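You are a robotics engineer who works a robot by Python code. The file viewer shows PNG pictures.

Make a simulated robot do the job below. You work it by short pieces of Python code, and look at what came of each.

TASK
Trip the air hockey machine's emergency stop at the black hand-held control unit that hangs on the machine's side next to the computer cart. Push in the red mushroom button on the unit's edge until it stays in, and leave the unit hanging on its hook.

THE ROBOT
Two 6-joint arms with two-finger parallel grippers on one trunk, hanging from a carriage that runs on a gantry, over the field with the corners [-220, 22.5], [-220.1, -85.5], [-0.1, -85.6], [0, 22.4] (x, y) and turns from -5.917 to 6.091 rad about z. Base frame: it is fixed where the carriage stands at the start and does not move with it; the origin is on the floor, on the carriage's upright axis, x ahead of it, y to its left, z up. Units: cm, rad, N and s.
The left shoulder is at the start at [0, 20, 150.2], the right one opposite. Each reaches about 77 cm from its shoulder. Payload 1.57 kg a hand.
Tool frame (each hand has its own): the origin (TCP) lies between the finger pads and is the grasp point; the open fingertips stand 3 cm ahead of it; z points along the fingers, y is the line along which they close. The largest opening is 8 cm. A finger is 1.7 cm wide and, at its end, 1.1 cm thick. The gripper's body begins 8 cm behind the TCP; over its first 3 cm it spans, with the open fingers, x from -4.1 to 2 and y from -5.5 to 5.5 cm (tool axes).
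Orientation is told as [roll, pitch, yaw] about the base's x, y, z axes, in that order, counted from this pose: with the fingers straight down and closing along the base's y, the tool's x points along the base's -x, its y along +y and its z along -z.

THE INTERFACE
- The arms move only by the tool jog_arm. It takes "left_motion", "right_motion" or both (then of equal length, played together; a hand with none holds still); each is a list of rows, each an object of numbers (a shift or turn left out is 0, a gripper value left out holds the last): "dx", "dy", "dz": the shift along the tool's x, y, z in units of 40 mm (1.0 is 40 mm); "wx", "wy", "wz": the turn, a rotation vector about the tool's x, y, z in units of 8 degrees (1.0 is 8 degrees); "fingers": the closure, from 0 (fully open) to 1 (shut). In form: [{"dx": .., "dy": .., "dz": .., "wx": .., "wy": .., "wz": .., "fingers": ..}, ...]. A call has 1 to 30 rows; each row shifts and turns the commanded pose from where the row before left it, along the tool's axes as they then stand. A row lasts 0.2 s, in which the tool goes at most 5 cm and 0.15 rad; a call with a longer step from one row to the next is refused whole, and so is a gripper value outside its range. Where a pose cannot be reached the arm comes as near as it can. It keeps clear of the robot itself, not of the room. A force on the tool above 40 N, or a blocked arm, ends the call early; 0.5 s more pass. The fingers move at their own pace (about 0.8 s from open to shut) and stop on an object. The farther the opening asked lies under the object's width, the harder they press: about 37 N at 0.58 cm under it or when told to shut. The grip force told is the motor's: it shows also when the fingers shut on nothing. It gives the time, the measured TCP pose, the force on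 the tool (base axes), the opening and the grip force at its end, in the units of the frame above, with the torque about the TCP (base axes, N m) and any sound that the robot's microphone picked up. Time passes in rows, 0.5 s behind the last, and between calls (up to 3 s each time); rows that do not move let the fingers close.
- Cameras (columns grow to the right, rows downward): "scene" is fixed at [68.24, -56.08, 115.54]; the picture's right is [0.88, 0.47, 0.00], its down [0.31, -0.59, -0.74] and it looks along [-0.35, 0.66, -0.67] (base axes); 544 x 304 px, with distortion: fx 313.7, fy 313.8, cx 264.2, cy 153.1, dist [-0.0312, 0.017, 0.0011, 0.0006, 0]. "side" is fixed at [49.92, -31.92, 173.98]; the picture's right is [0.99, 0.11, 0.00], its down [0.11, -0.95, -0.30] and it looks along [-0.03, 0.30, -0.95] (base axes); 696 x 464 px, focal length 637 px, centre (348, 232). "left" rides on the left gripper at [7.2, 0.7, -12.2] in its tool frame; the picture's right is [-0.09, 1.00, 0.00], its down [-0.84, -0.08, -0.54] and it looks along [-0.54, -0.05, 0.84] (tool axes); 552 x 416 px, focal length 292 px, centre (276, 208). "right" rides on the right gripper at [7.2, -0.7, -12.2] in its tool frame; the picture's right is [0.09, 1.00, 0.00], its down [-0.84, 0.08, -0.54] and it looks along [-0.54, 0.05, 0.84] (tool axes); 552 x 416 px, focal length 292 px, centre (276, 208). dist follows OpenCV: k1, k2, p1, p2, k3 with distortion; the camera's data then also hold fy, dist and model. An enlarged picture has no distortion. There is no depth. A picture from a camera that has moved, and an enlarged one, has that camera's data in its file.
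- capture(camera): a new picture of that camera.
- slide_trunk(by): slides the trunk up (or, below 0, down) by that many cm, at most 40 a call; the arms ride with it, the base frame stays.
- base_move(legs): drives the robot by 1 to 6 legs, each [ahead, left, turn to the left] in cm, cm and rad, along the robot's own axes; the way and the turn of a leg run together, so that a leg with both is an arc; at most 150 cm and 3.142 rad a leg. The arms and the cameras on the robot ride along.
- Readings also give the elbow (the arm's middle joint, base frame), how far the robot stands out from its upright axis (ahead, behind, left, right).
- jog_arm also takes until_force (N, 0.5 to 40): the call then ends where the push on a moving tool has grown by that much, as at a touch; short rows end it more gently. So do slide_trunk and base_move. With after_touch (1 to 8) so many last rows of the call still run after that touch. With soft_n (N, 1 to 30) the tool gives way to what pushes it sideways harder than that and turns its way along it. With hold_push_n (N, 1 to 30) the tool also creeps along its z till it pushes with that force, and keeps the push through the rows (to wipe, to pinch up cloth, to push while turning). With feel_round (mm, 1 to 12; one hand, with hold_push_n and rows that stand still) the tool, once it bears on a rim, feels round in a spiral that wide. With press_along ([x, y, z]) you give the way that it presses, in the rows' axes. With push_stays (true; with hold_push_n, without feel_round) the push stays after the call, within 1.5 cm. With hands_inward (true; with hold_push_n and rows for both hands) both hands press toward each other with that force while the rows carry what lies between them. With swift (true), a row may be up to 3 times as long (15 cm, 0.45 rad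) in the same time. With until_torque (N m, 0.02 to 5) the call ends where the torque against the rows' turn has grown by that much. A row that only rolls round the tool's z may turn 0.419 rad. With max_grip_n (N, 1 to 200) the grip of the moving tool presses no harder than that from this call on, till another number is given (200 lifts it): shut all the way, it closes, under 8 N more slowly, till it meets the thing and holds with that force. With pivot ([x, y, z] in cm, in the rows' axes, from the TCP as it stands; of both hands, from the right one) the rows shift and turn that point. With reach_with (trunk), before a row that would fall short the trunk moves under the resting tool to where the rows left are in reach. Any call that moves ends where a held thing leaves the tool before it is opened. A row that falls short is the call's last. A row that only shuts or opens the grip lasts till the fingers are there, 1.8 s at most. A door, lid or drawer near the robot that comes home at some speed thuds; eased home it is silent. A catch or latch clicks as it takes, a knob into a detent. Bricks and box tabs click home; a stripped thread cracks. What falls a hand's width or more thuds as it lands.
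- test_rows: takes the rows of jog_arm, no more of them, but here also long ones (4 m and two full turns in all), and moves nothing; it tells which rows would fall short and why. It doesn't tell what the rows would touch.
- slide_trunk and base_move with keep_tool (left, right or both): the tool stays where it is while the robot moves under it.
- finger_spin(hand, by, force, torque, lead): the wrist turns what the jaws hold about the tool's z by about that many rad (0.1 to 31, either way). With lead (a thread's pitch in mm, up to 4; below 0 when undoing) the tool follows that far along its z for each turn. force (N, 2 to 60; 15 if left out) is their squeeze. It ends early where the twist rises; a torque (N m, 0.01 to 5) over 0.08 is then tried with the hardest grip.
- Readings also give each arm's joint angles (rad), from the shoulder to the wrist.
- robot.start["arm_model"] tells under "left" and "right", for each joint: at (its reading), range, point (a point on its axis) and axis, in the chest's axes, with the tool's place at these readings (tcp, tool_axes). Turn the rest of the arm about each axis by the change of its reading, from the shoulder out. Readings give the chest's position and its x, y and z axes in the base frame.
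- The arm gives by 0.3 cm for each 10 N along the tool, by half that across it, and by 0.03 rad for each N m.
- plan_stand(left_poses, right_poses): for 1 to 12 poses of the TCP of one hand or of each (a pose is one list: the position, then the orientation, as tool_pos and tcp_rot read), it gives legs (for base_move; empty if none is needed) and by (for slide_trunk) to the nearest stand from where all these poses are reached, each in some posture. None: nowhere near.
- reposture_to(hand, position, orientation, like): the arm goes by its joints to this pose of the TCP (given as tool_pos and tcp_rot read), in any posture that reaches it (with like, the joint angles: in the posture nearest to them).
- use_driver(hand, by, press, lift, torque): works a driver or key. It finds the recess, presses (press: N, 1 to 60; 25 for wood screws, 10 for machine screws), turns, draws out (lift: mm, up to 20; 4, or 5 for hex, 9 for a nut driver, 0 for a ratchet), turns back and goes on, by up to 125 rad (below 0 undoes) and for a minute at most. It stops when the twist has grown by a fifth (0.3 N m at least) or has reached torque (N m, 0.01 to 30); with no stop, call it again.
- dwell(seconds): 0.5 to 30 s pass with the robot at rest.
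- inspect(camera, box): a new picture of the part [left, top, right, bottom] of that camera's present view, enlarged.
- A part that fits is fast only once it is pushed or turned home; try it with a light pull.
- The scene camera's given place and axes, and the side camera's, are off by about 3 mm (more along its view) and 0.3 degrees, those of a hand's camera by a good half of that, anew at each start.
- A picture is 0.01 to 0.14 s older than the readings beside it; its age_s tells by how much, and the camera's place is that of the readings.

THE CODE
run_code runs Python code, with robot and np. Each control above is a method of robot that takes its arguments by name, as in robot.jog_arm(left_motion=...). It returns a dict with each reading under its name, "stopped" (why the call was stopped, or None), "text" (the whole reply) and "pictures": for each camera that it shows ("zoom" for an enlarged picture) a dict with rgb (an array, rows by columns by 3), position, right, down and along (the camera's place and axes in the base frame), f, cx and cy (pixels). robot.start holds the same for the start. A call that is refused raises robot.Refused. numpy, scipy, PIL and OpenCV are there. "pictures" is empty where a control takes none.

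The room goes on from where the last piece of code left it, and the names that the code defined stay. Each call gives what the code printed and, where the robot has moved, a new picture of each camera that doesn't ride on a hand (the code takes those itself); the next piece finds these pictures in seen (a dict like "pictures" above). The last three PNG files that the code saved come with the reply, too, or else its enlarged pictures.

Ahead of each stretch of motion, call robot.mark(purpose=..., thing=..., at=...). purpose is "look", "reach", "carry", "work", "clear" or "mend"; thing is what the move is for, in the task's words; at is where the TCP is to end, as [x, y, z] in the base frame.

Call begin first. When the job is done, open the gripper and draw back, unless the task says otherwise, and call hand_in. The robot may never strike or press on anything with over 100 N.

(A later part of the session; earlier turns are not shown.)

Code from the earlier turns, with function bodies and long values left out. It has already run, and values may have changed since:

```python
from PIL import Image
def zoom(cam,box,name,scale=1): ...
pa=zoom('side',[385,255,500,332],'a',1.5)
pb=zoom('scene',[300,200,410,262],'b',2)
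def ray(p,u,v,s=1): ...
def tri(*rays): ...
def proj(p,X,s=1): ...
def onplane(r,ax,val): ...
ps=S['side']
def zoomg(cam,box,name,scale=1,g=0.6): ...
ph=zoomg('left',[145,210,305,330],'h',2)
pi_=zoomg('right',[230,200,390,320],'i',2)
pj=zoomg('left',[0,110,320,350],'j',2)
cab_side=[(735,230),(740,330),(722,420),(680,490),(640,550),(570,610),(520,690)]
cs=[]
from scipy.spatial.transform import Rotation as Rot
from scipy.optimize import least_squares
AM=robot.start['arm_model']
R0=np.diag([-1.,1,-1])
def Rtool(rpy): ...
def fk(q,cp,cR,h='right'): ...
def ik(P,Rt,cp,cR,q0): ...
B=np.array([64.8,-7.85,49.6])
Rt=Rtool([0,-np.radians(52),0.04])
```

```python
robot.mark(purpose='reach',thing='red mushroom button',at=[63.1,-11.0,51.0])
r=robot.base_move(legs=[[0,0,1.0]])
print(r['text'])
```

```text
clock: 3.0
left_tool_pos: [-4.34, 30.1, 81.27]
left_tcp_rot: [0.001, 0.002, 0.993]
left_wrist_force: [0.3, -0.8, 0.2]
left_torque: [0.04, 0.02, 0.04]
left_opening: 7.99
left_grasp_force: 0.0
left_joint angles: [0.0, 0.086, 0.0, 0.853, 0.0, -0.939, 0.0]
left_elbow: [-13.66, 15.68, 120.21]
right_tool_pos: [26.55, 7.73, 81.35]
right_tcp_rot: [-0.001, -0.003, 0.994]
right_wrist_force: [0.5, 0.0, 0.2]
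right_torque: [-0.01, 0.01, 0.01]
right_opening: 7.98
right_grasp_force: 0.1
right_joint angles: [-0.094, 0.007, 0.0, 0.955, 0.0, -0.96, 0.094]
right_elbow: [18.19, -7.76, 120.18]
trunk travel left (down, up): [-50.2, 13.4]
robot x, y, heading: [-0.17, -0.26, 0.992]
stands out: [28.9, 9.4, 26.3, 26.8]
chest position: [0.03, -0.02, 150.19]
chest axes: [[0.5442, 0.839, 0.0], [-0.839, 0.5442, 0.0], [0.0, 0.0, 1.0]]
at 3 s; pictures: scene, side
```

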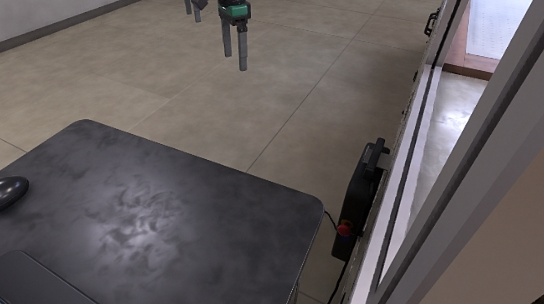

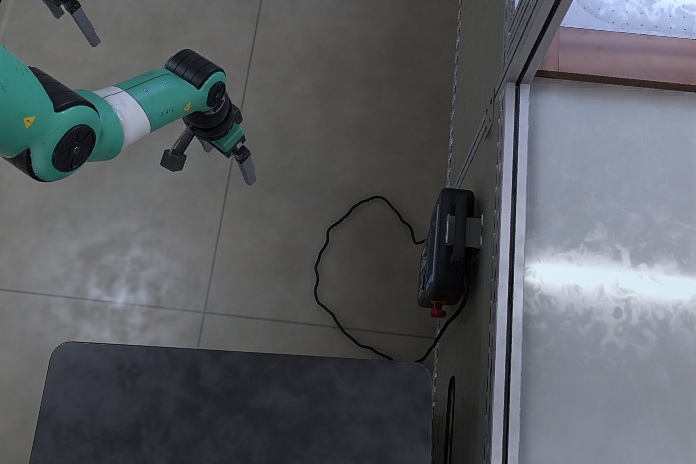

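```python
r=robot.slide_trunk(by=-40)
if r['stopped'] is None: r=robot.slide_trunk(by=-8)
print(r['text'])
def state(r): return np.array(r['right_tool_pos']),Rtool(r['right_tcp_rot'])
def chest(r): return np.array(r['chest position']),np.array(r['chest axes']).T
def rows_from(P,R,poses,fing=None):
    rows=[]
    for i,(p,Rn) in enumerate(poses):
        d=R.T@(p-P)/4; w=np.degrees(Rot.from_matrix(R.T@Rn).as_rotvec())/8
        row=dict(dx=d[0],dy=d[1],dz=d[2],wx=w[0],wy=w[1],wz=w[2])
        if fing is not None: row['fingers']=fing[i]
        rows.append({k:float(v) for k,v in row.items()}); P,R=p,Rn
    return rows
cp,cR=chest(r); P0,Rr0=state(r); q0=np.array(r['right_joint angles'])
Ppre=B-2.2*Rt[:,2]+np.array([0,-3.1,-0.2])
q1,e=ik(Ppre,Rt,cp,cR,[1,0,0,1.3,0,-0.4,0])
pm,Rm,_=fk(q0,cp,cR); print('model err',(pm-P0).round(2),q1.round(2))
N=18; poses=[]
sm=lambda t:(lambda u:u*u*(3-2*u))(min(max(t,0),1))
for i in range(1,N+1):
    t=i/N; s=np.array([sm(t/0.85),sm(t),0,sm(t),sm(t),sm((t-0.05)/0.95),sm(t)])
    q=q0+(q1-q0)*s; p,R,pts=fk(q,cp,cR); p=p+(P0-pm)*(1-sm(t)); R=Rot.from_matrix(R).as_matrix(); poses.append((p,R)); print((p+3*R[:,2]).round(1),pts[5].round(1))
rows=rows_from(P0,Rr0,poses,[min(1,(i+1)/10) for i in range(N)])
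print(max(np.linalg.norm([x['dx'],x['dy'],x['dz']])*4 for x in rows),max(np.radians(np.linalg.norm([x['wx'],x['wy'],x['wz']])*8) for x in rows))
print(robot.test_rows(right_motion=rows)['text'])
```

```text
clock: 9.9
left_tool_pos: [-4.36, 29.95, 33.31]
left_tcp_rot: [0.001, 0.004, 0.993]
left_wrist_force: [0.4, 0.5, 1.3]
left_torque: [-0.04, 0.02, -0.04]
left_opening: 7.99
left_grasp_force: 0.1
left_joint angles: [0.0, 0.082, 0.0, 0.862, 0.0, -0.944, 0.0]
left_elbow: [-13.51, 15.59, 72.44]
right_tool_pos: [26.41, 7.75, 33.26]
right_tcp_rot: [-0.001, -0.003, 0.994]
right_wrist_force: [-0.2, 0.1, -0.5]
right_torque: [0.03, 0.01, 0.02]
right_opening: 7.98
right_grasp_force: 0.0
right_joint angles: [-0.093, 0.005, 0.0, 0.96, 0.0, -0.963, 0.094]
right_elbow: [18.67, -7.94, 72.3]
trunk travel left (down, up): [-2.2, 61.4]
robot x, y, heading: [-0.17, -0.26, 0.992]
stands out: [28.9, 9.4, 26.3, 26.8]
chest position: [-0.02, -0.11, 102.17]
chest axes: [[0.544, 0.8391, -0.0004], [-0.8391, 0.544, 0.0], [0.0002, 0.0003, 1.0]]
model err [ 0.02 -0.17 -0.  ] [ 1.02  0.09  0.    1.29  0.11 -0.48 -0.14]
[26.7  7.8 30.3] [26.7  7.5 55.8]
[27.7  8.  30.5] [27.5  7.3 56. ]
[29.4  8.3 30.9] [28.8  6.9 56.3]
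[31.7  8.6 31.4] [30.4  6.3 56.7]
[34.7  8.6 32. ] [32.3  5.4 57.2]
[38.1  8.2 32.9] [34.4  4.2 57.8]
[41.9  7.3 34. ] [36.4  2.6 58.5]
[45.8  5.7 35.3] [38.4  0.6 59.2]
[49.7  3.5 36.8] [40.1 -1.5 59.9]
[53.2  0.8 38.4] [41.5 -3.8 60.6]
[56.3 -2.2 40.2] [42.7 -6.  61.4]
[58.9 -5.2 42. ] [43.6 -8.1 62.1]
[61.  -7.8 43.7] [44.2 -9.8 62.8]
[62.6 -9.8 45.4] [ 44.6 -11.1  63.4]
[ 63.8 -10.8  46.8] [ 44.9 -11.7  63.9]
[ 64.7 -10.9  47.9] [ 45.1 -11.7  64.3]
[ 65.2 -10.9  48.6] [ 45.3 -11.7  64.5]
[ 65.4 -10.9  48.9] [ 45.4 -11.7  64.6]
4.5201345087263505 0.12285041962039332
every row is in reach
at 10 s; pictures: scene, side
```

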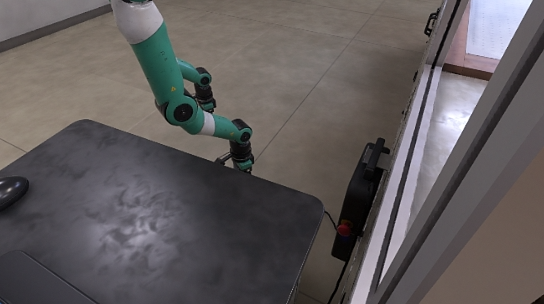

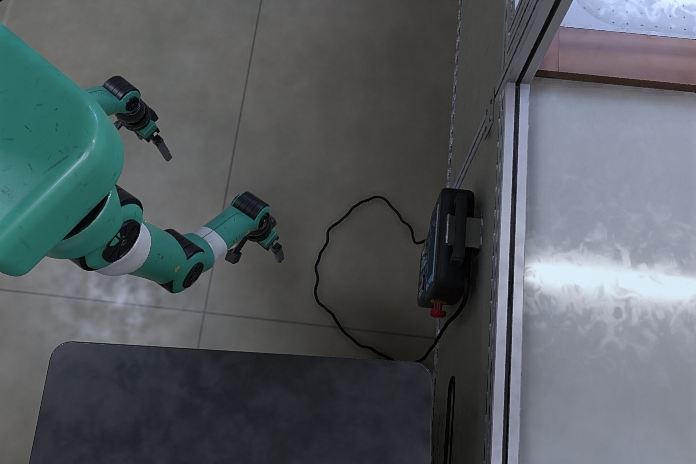

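```python
N=20; poses=[]
for i in range(1,N+1):
    t=i/N; s=np.array([sm(t/0.75),sm(t),0,sm(t),sm(t),sm((t-0.05)/0.95),sm(t)])
    q=q0+(q1-q0)*s; p,R,pts=fk(q,cp,cR); p=p+(P0-pm)*(1-sm(t)); R=Rot.from_matrix(R).as_matrix(); poses.append((p,R))
rows=rows_from(P0,Rr0,poses,[min(1,(i+1)/10) for i in range(N)])
tr=robot.test_rows(right_motion=rows)['text']; print(tr)
assert 'every row' in tr
robot.mark(purpose='reach',thing='red mushroom button',at=Ppre.round(1).tolist())
r=robot.jog_arm(right_motion=rows)
def show(r):
    print({k:r[k] for k in r if k.startswith('right') or k in('stopped','clock','chest position')}); print([l for l in r['text'].split('\n') if not l.startswith(('left_','right_','chest','stands','robot x','trunk','clock'))])
show(r); print(Ppre)
p=robot.capture(camera='right')['pictures']['right']; Image.fromarray(p['rgb']).resize((1104,832),Image.LANCZOS).save('r.png'); pr=p
pa2=zoomg('side',[385,270,500,347],'a',1.5)
pb2=zoomg('scene',[290,200,400,262],'b',2)
```

```text
every row is in reach
{'stopped': None, 'clock': 14.5, 'right_tool_pos': [63.17, -11.07, 50.82], 'right_tcp_rot': [-0.003, -0.907, 0.04], 'right_wrist_force': [0.6, -0.5, 1.1], 'right_torque': [0.0, 0.0, 0.01], 'right_opening': 0.0, 'right_grasp_force': 28.6, 'right_joint angles': [1.023, 0.096, 0.0, 1.283, 0.108, -0.475, -0.138], 'right_elbow': [23.0, -10.67, 72.53], "right joints allow a turn about the tool's z of": [3.142, -2.793], 'chest position': [-0.0, -0.08, 102.19]}
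["right joints allow a turn about the tool's z of: [3.142, -2.793]"]
[ 63.06776306 -11.01932646  50.75445525]
a (464, 696, 3) 3841.0 -221.5 -229.0
b (307, 544, 3) 1538.8 -126.5 -230.0
at 14 s; pictures: scene, side, r.png, a.png, b.png
```

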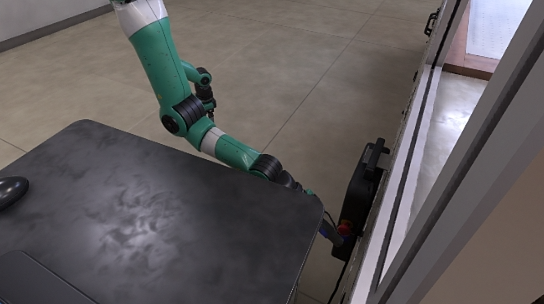

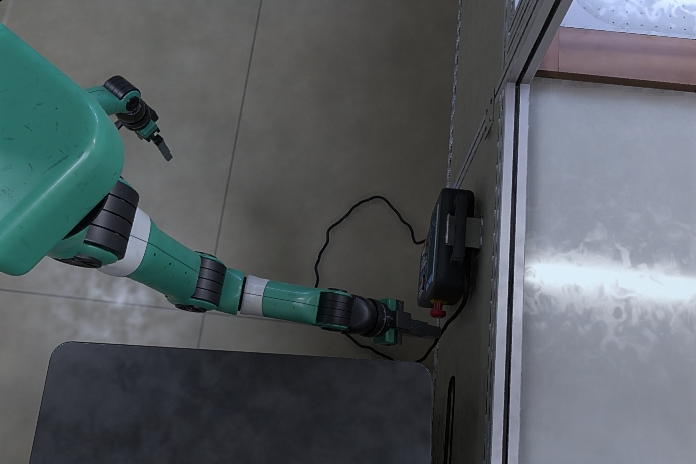

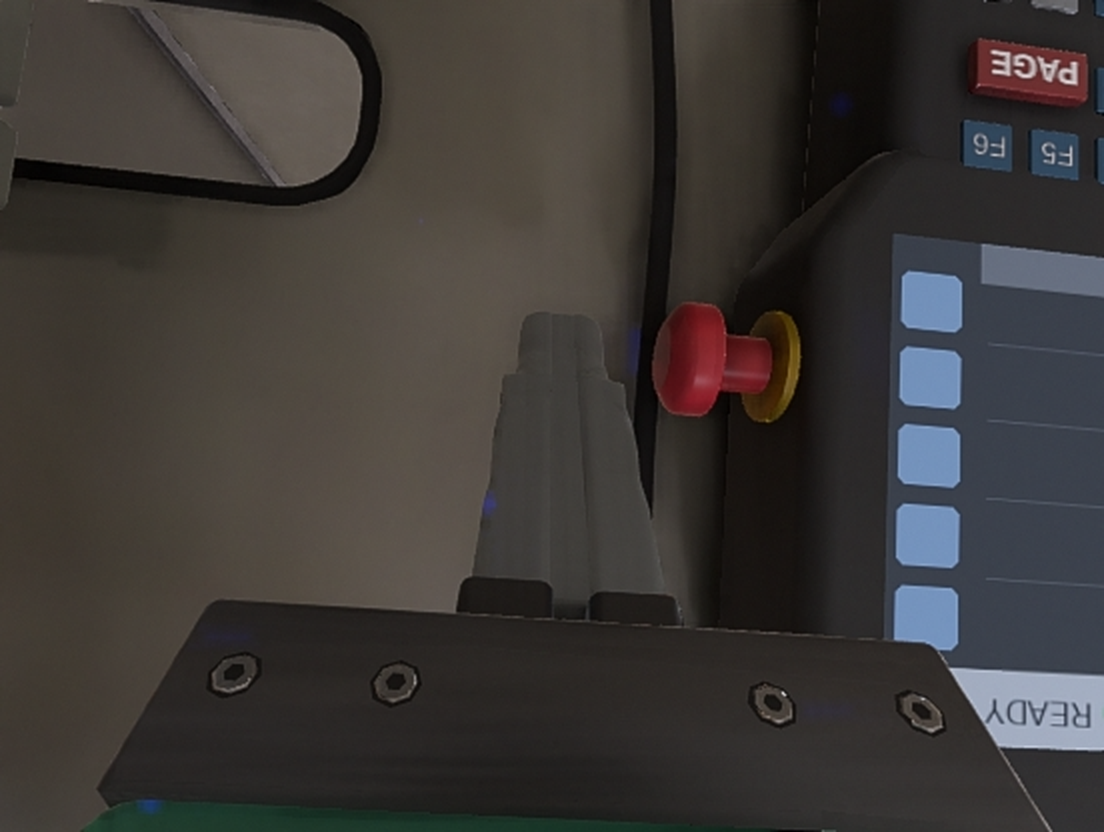

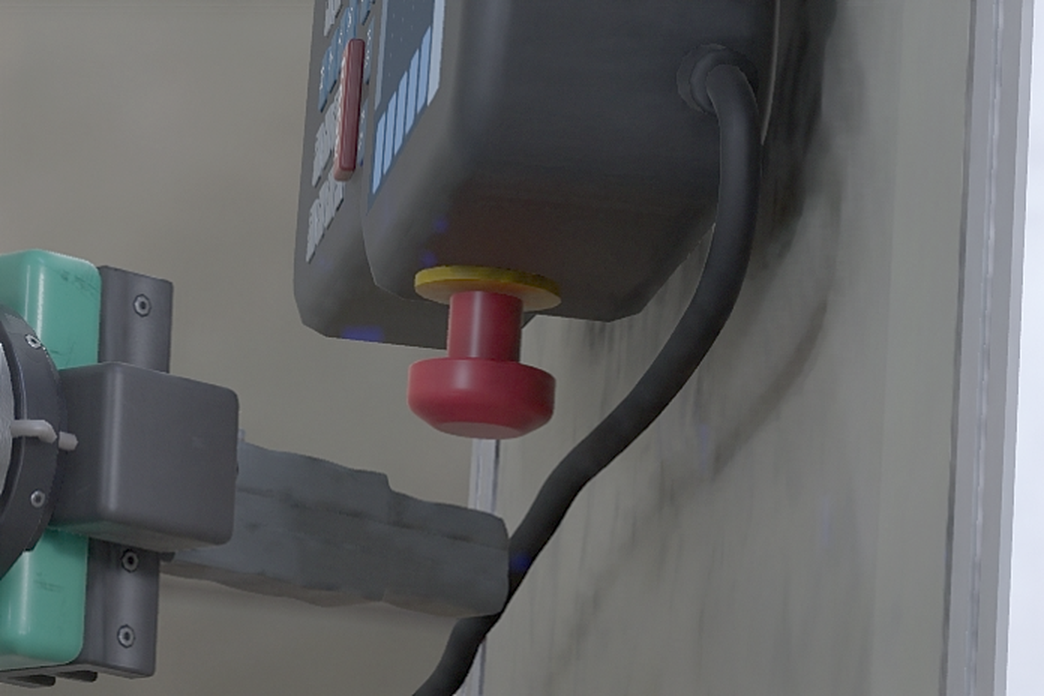

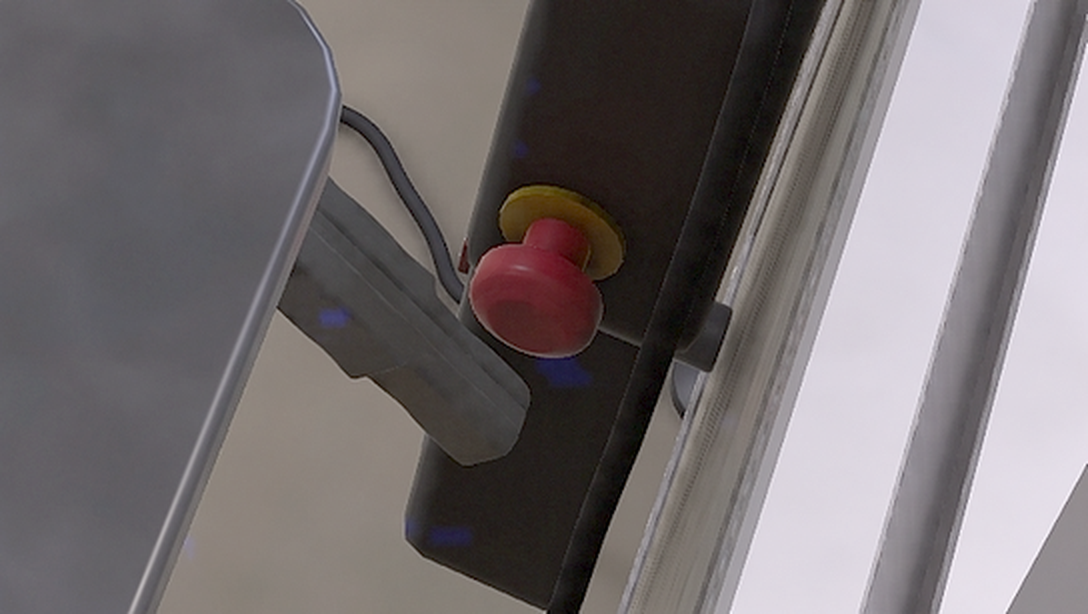

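```python
print('face',tri(ray(pr,664,358,2),ray(pa2,480,430,1.5)), tri(ray(pr,664,358,2),ray(pb2,530,316,2)))
print('head',tri(ray(pr,696,360,2),ray(pa2,481,390,1.5)))
print('collar',tri(ray(pr,767,366,2),ray(pa2,487,292,1.5)))
P,R=state(r)
for c in ([.85,0,3],[-.85,0,3],[.85,-1.1,3],[-.85,1.1,3],[0,1.1,2.2]):
    X=P+R@np.array(c); print(c,X.round(2),np.round(proj(pr,X,2)),np.round(proj(pa2,X,1.5)),np.round(proj(pb2,X,2)))
print(pr['position'])
```

```text
face (array([65.03, -7.87, 49.23]), [0.01, 0.01]) (array([64.71, -7.77, 49.44]), [0.24, 0.24])
head (array([64.99, -6.97, 49.21]), [0.0, 0.0])
collar (array([65.  , -4.83, 49.19]), [0.05, 0.05])
[0.85, 0, 3] [ 65.01 -11.01  48.3 ] [556. 314.] [463. 580.] [492. 457.]
[-0.85, 0, 3] [ 66.05 -10.96  49.64] [551. 368.] [520. 574.] [543. 444.]
[0.85, -1.1, 3] [ 65.05 -12.1   48.3 ] [517. 311.] [462. 631.] [479. 493.]
[-0.85, 1.1, 3] [66.01 -9.86 49.64] [588. 371.] [522. 523.] [555. 408.]
[0, 1.1, 2.2] [64.86 -9.91 49.46] [593. 358.] [467. 521.] [507. 394.]
[ 49.17 -12.28  52.63]
at 14 s; pictures: none, as the robot has not moved
```

```python
def go(r,way,**kw):
    P,R=state(r); poses=[]; cur=P.copy()
    for d,n in way:
        for i in range(n): cur=cur+np.array(d)/n; poses.append((cur.copy(),R))
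    return robot.jog_arm(right_motion=rows_from(P,R,poses),**kw)
def look():
    global pr,pa2,pb2
    pr=robot.capture(camera='right')['pictures']['right']; Image.fromarray(pr['rgb']).resize((1104,832),Image.LANCZOS).save('r.png')
    pa2=zoomg('side',[345,165,555,335],'a',1.5)
    pb2=zoomg('scene',[290,130,430,270],'b',2)
robot.mark(purpose='work',thing='red mushroom button',at=(P+[0.6,3.9,-0.5]).round(1).tolist())
r=go(r,[((0.4,1.8,-0.4),4),((0.2,2.1,-0.1),6)],until_force=30)
show(r); look()
```

```text
{'stopped': None, 'clock': 17.0, 'right_tool_pos': [63.7, -7.52, 50.17], 'right_tcp_rot': [-0.009, -0.905, 0.04], 'right_wrist_force': [-0.1, -3.7, -1.4], 'right_torque': [-0.03, 0.03, -0.09], 'right_opening': 0.0, 'right_grasp_force': 28.7, 'right_joint angles': [0.894, 0.129, 0.0, 1.213, -0.133, -0.443, 0.159], 'right_elbow': [23.95, -10.0, 72.77], "right joints allow a turn about the tool's z of": [2.793, -3.142], 'chest position': [-0.02, -0.15, 102.19]}
["right joints allow a turn about the tool's z of: [2.793, -3.142]"]
a (464, 696, 3) 1739.8 69.6 182.9
b (307, 544, 3) 683.3 61.8 50.7
at 17 s; pictures: scene, side, r.png, a.png, b.png
```

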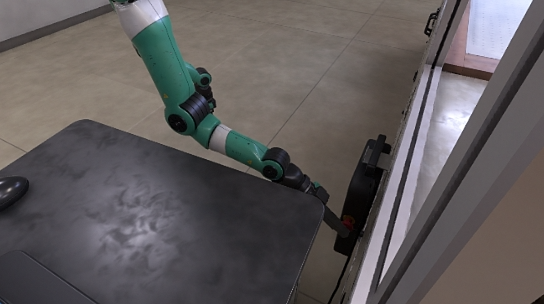

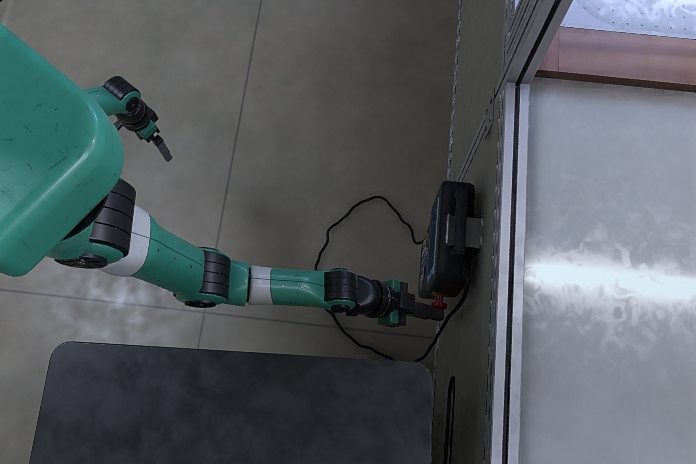

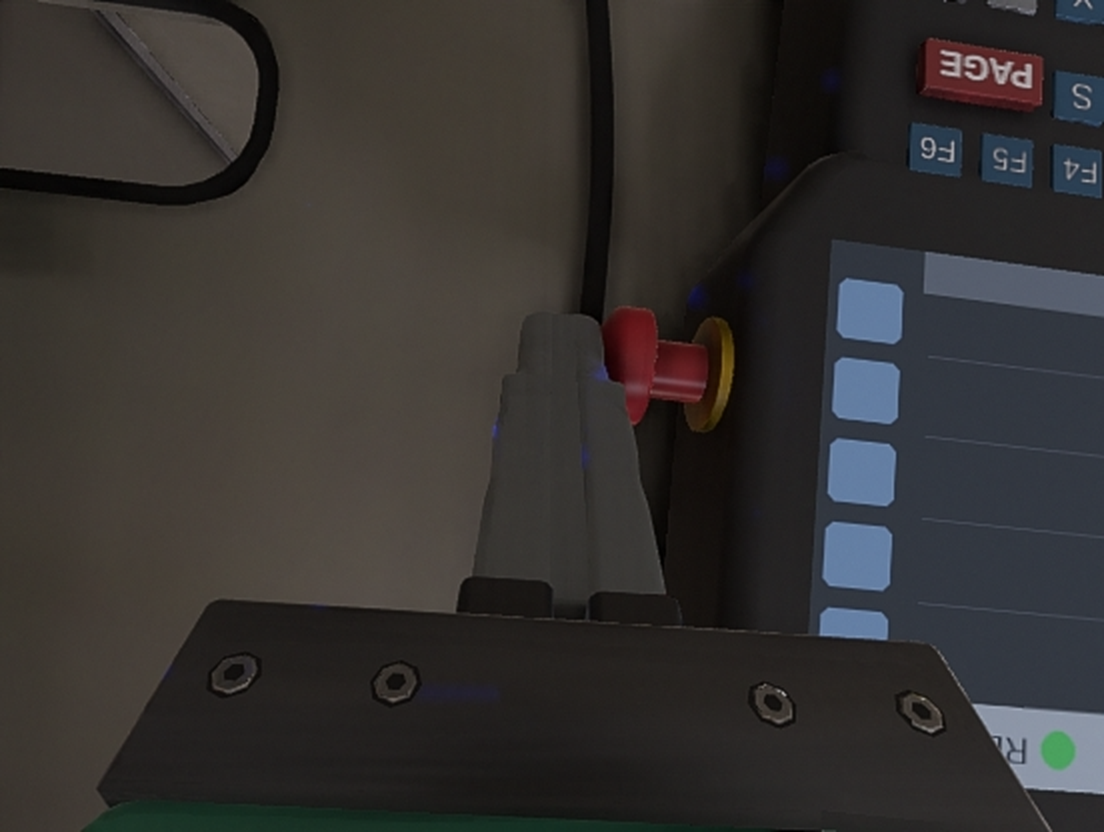

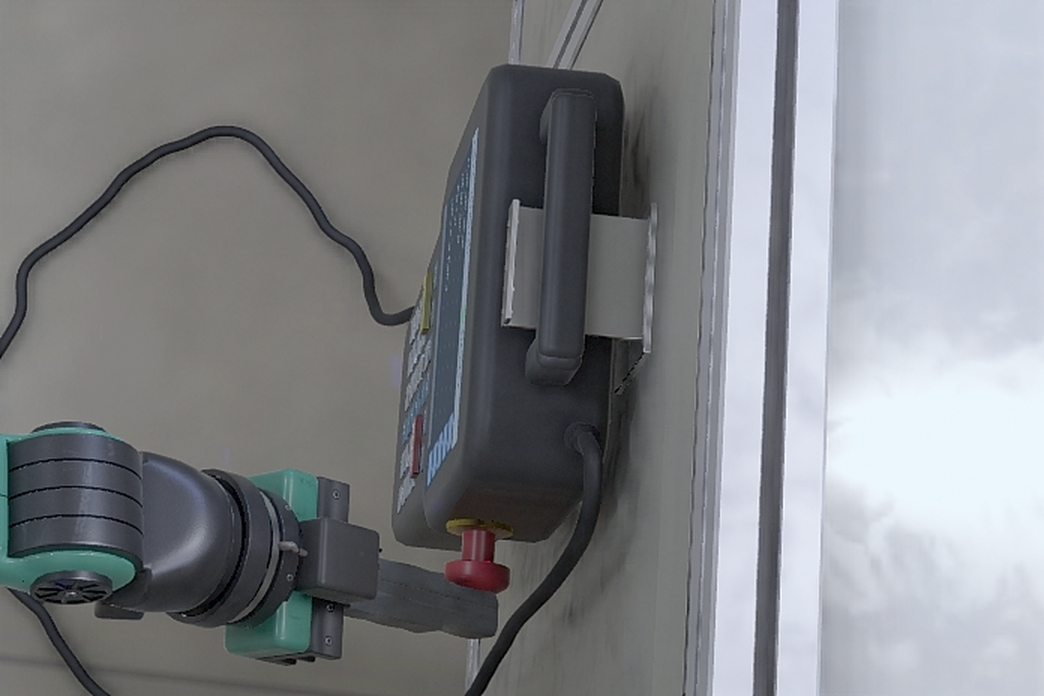

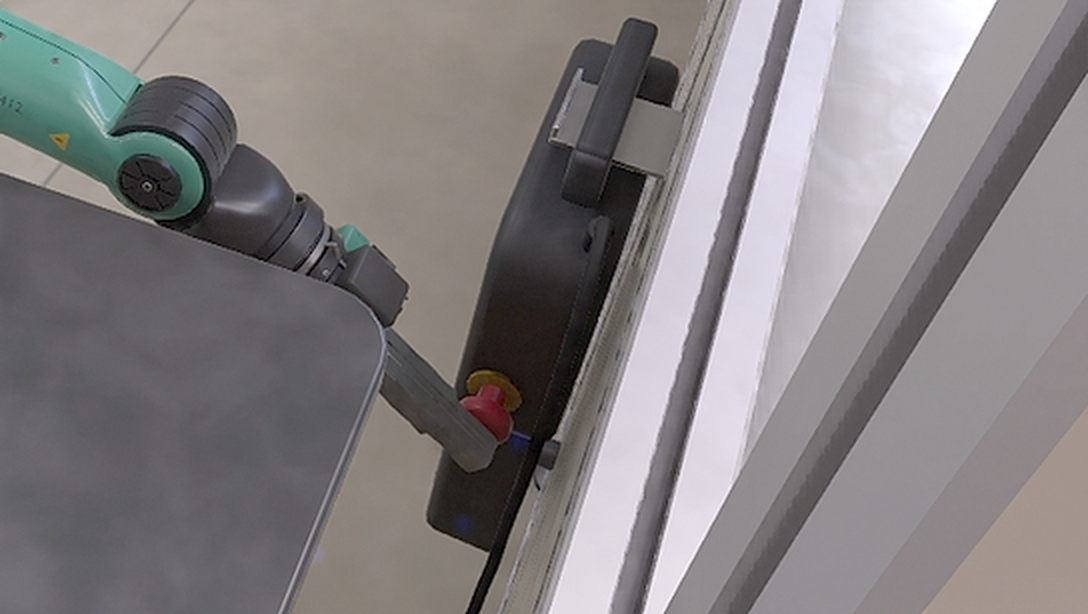

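```python
print('collar',tri(ray(pr,706,374,2),ray(pa2,479,530,1.5)))
print('head',tri(ray(pr,632,367,2),ray(pa2,477,574,1.5)))
P,R=state(r); print(P+R@[0,1.1,2.0])
pc2=zoomg('scene',[335,128,415,188],'c',2,0.5)
pd2=zoomg('side',[415,185,505,275],'d',1.5,0.5)
p=robot.capture(camera='left')['pictures']['left']; Image.fromarray(p['rgb']).resize((1104,832),Image.LANCZOS).save('l.png')
```

```text
collar (array([65.07, -3.13, 48.92]), [0.02, 0.02])
head (array([65.11, -5.26, 48.9 ]), [0.03, 0.03])
[65.23604114 -6.37570373 48.92856387]
c (307, 544, 3) 1596.2 -294.3 128.9
d (464, 696, 3) 3286.2 -229.4 242.3
at 17 s; pictures: c.png, d.png, l.png
```

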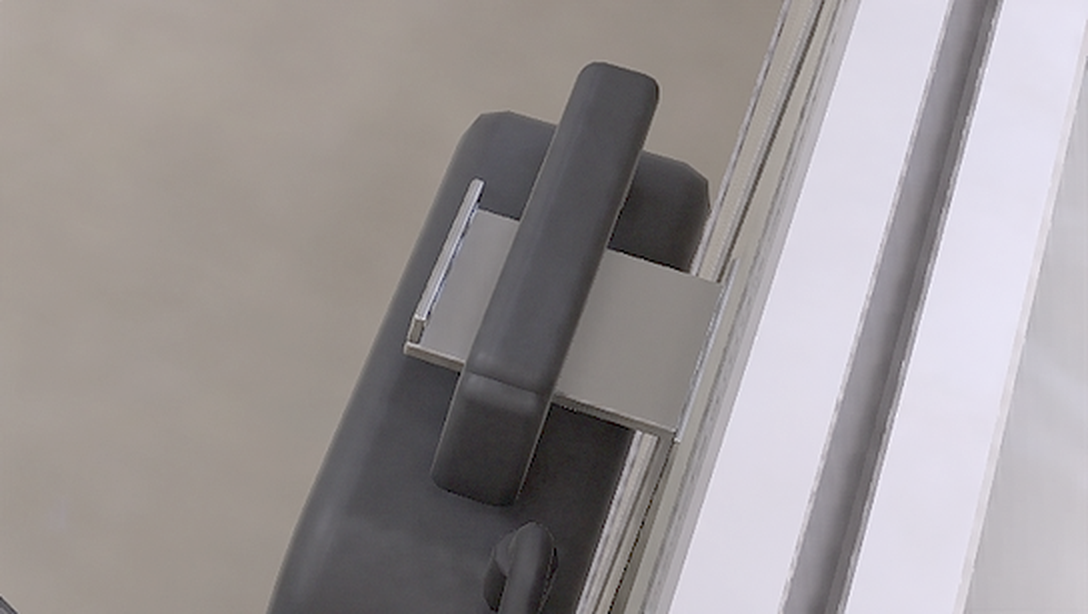

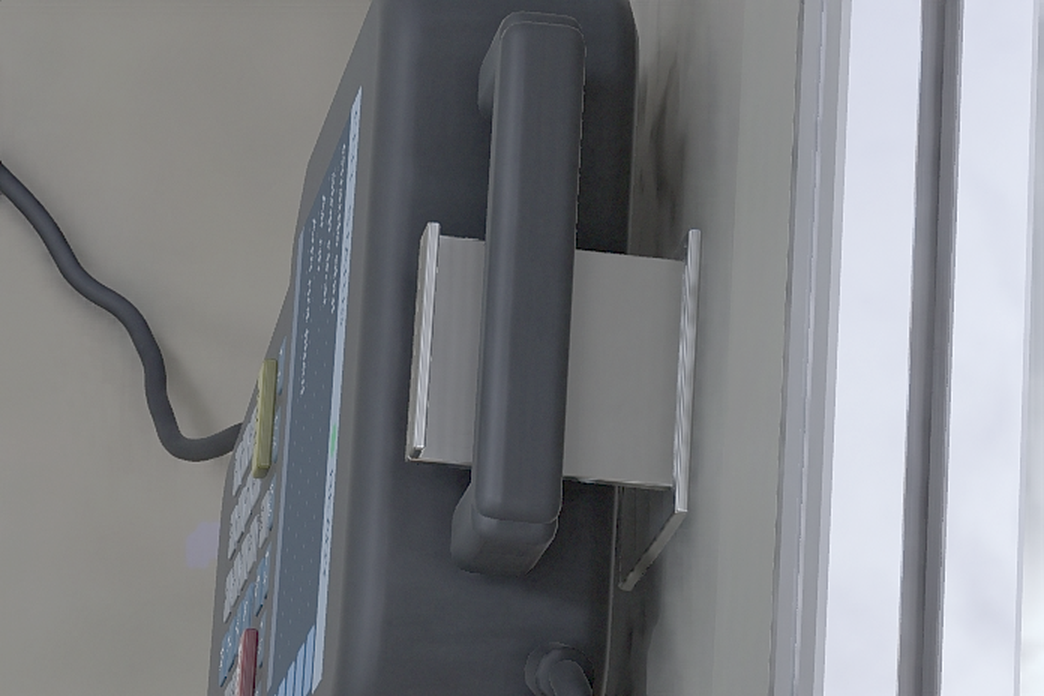

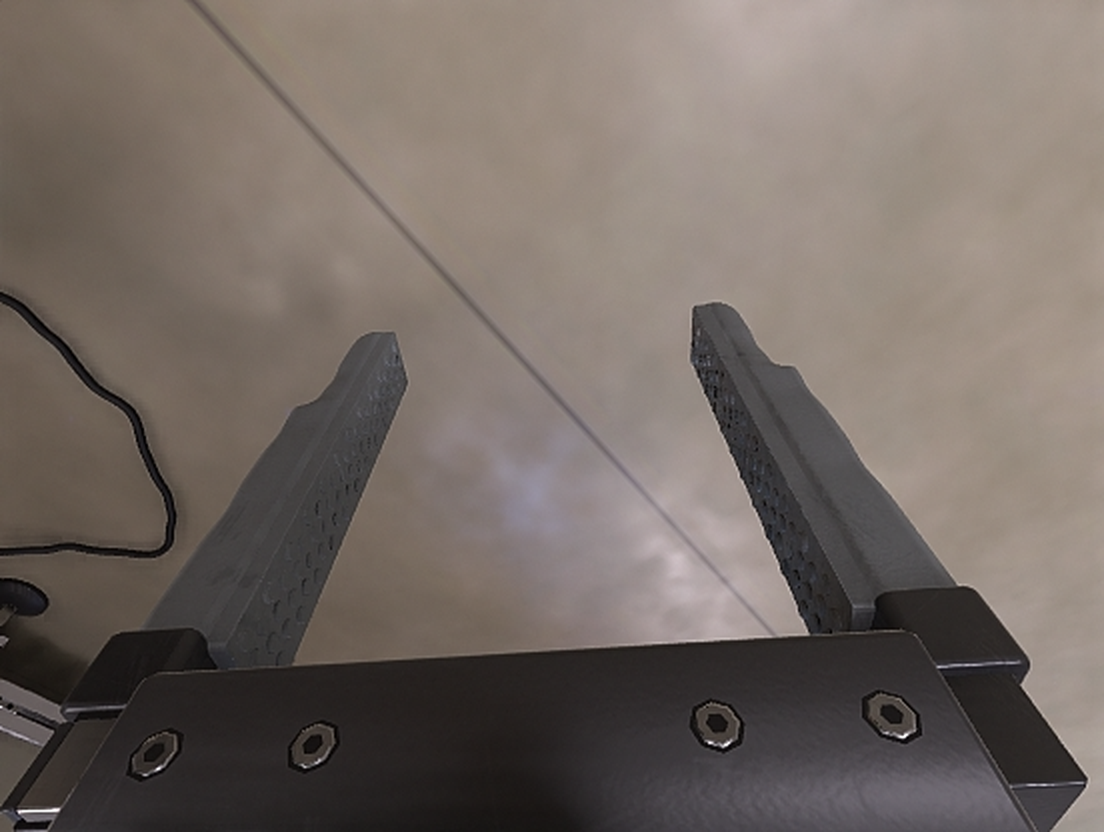

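```python
robot.mark(purpose='work',thing='red mushroom button',at=(P+[0.15,2.8,-0.9]).round(1).tolist())
r=go(r,[((0.15,2.8,-0.9),7)],until_force=26)
show(r); look(); P,R=state(r); print(P+R@[0,1.1,2.0])
```

```text
{'stopped': None, 'clock': 18.8, 'right_tool_pos': [63.61, -4.73, 48.97], 'right_tcp_rot': [-0.013, -0.899, 0.041], 'right_wrist_force': [-1.1, -8.3, -4.5], 'right_torque': [-0.08, 0.08, -0.13], 'right_opening': 0.0, 'right_grasp_force': 28.5, 'right_joint angles': [0.799, 0.166, 0.0, 1.115, -0.339, -0.41, 0.41], 'right_elbow': [24.86, -9.04, 73.02], "right joints allow a turn about the tool's z of": [2.618, -3.316], 'chest position': [-0.12, -0.12, 102.24]}
["right joints allow a turn about the tool's z of: [2.618, -3.316]"]
a (464, 696, 3) 1739.8 69.6 182.9
b (307, 544, 3) 683.3 61.8 50.7
[65.14112718 -3.59237755 47.71641925]
at 19 s; pictures: scene, side, r.png, a.png, b.png
```

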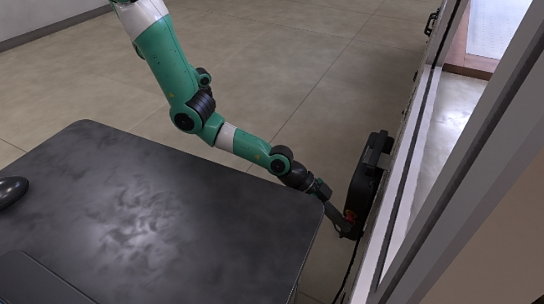

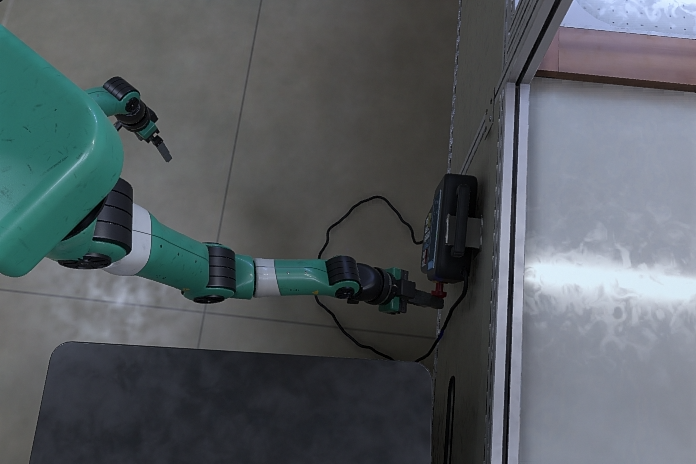

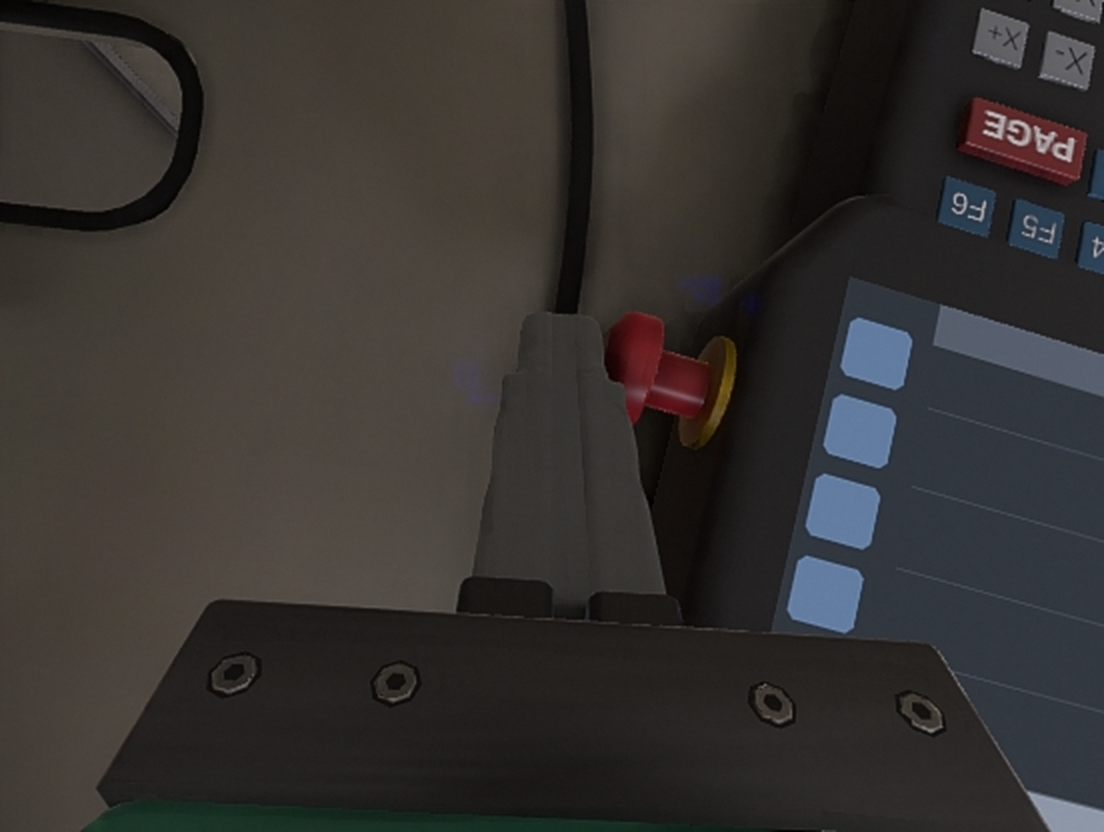

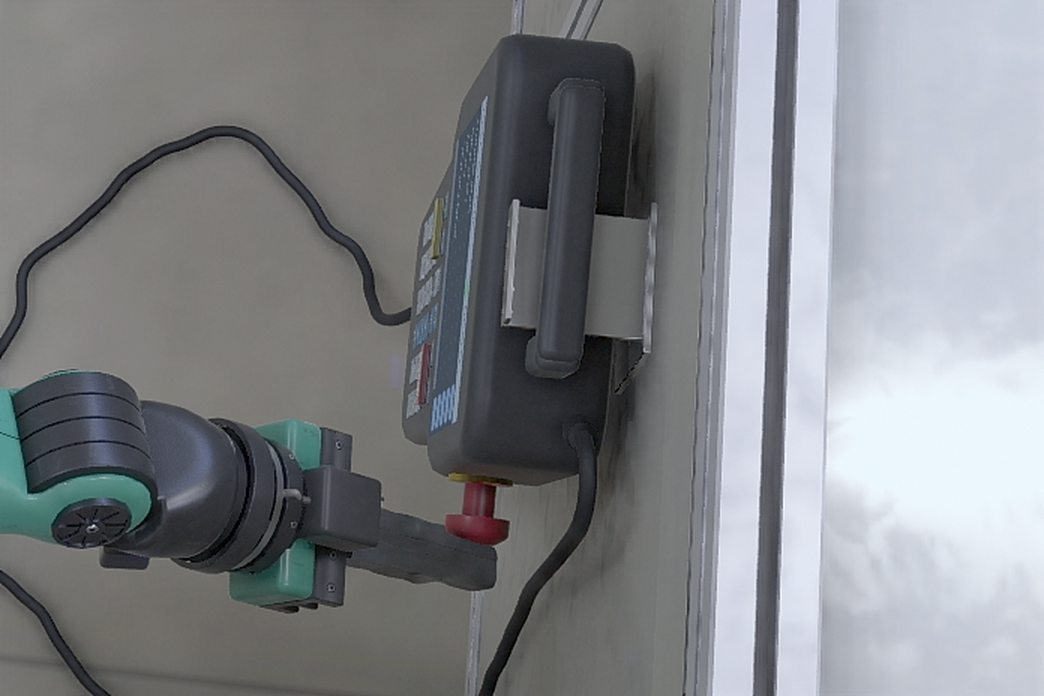

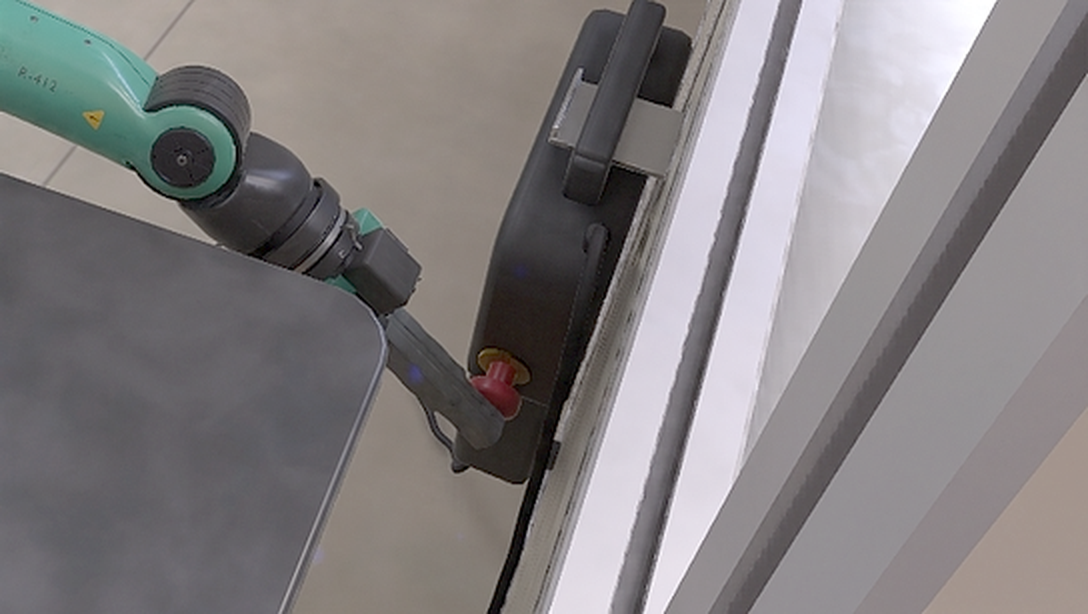

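```python
robot.mark(purpose='work',thing='red mushroom button',at=(P+[0.2,2.8,-0.5]).round(1).tolist())
r=go(r,[((0.2,2.8,-0.5),8)],until_force=22)
show(r); look(); P,R=state(r); print(P+R@[0,1.1,2.0])
```

```text
{'stopped': None, 'clock': 21.0, 'right_tool_pos': [63.88, -1.98, 48.52], 'right_tcp_rot': [-0.015, -0.899, 0.041], 'right_wrist_force': [-2.0, -8.3, -5.0], 'right_torque': [-0.1, 0.11, -0.12], 'right_opening': 0.0, 'right_grasp_force': 28.4, 'right_joint angles': [0.712, 0.213, 0.0, 1.028, -0.529, -0.41, 0.648], 'right_elbow': [26.01, -8.18, 73.55], "right joints allow a turn about the tool's z of": [2.269, -3.665], 'chest position': [-0.15, -0.16, 102.24]}
["right joints allow a turn about the tool's z of: [2.269, -3.665]", 'heard: click']
a (464, 696, 3) 1739.8 69.6 182.9
b (307, 544, 3) 683.3 61.8 50.7
[65.41296893 -0.84633579 47.26508497]
at 21 s; pictures: scene, side, r.png, a.png, b.png
```

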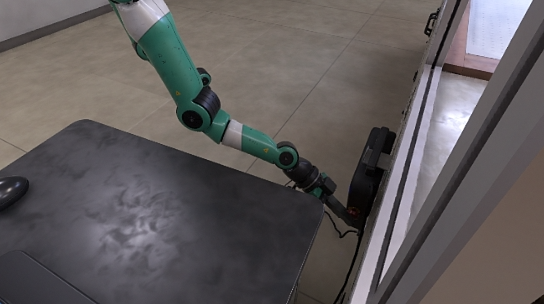

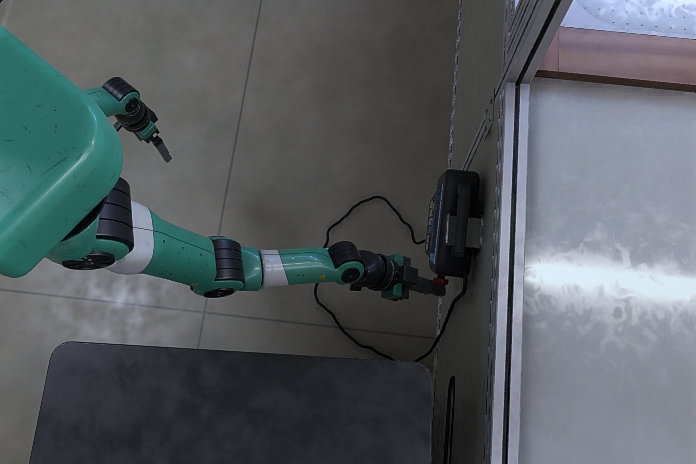

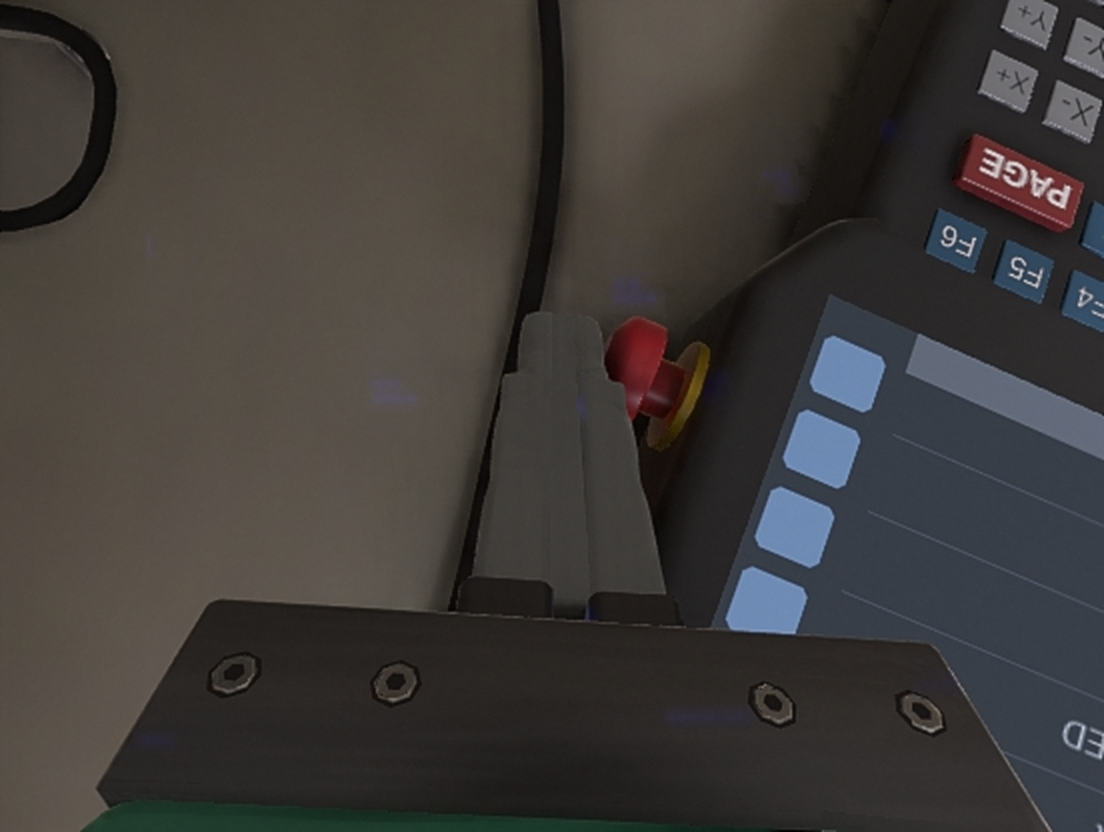

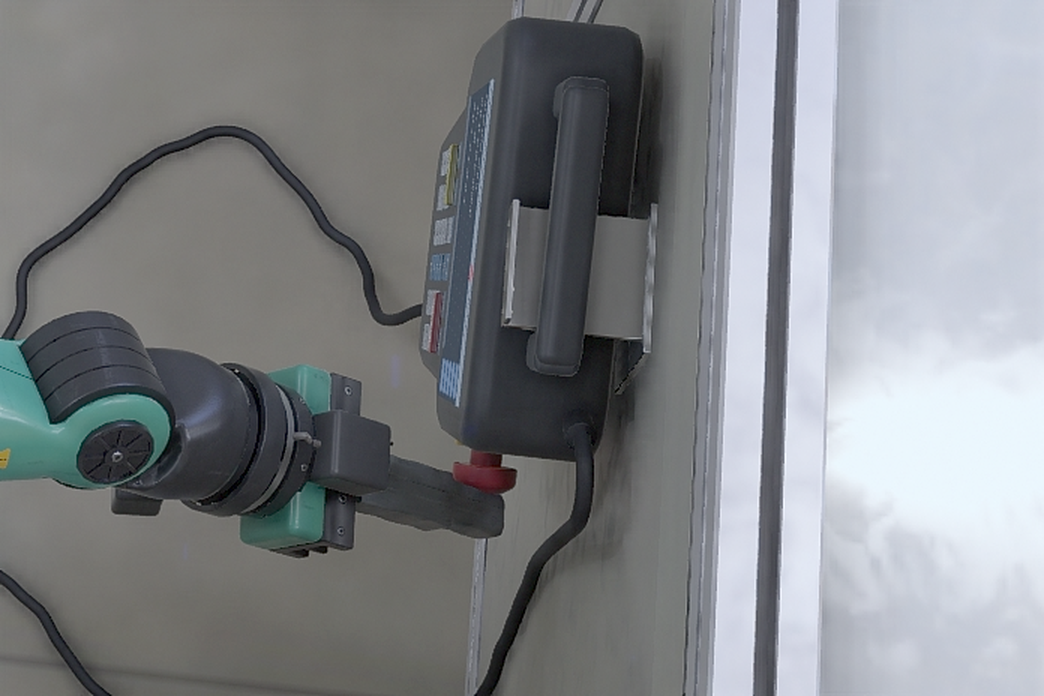

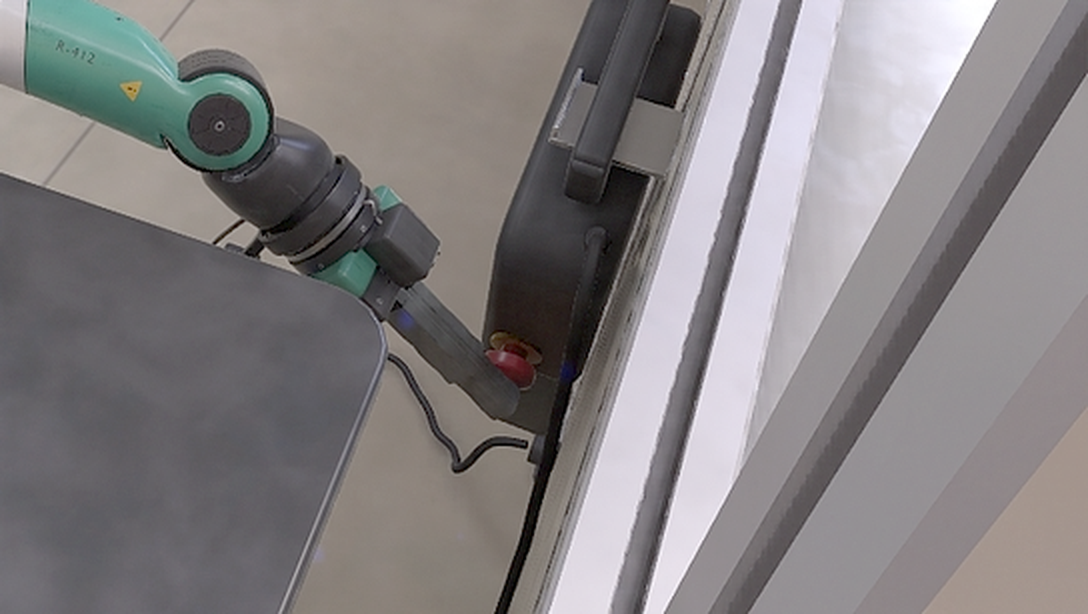

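```python
robot.mark(purpose='clear',thing='red mushroom button',at=(P+[-0.8,-6.6,2.3]).round(1).tolist())
r=go(r,[((-0.15,-2.5,0.55),6),((-0.15,-2.6,1.15),7),((-0.5,-1.5,0.6),3)])
show(r); look(); P,R=state(r)
```

```text
{'stopped': None, 'clock': 24.6, 'right_tool_pos': [63.37, -7.99, 51.22], 'right_tcp_rot': [-0.002, -0.908, 0.044], 'right_wrist_force': [-0.7, -0.6, 0.0], 'right_torque': [0.0, -0.02, -0.04], 'right_opening': 0.0, 'right_grasp_force': 28.8, 'right_joint angles': [0.923, 0.103, 0.0, 1.288, -0.054, -0.485, 0.065], 'right_elbow': [23.28, -10.29, 72.64], "right joints allow a turn about the tool's z of": [2.967, -2.967], 'chest position': [-0.02, -0.03, 102.37]}
["right joints allow a turn about the tool's z of: [2.967, -2.967]"]
a (464, 696, 3) 1739.8 69.6 182.9
b (307, 544, 3) 683.3 61.8 50.7
at 25 s; pictures: scene, side, r.png, a.png, b.png
```

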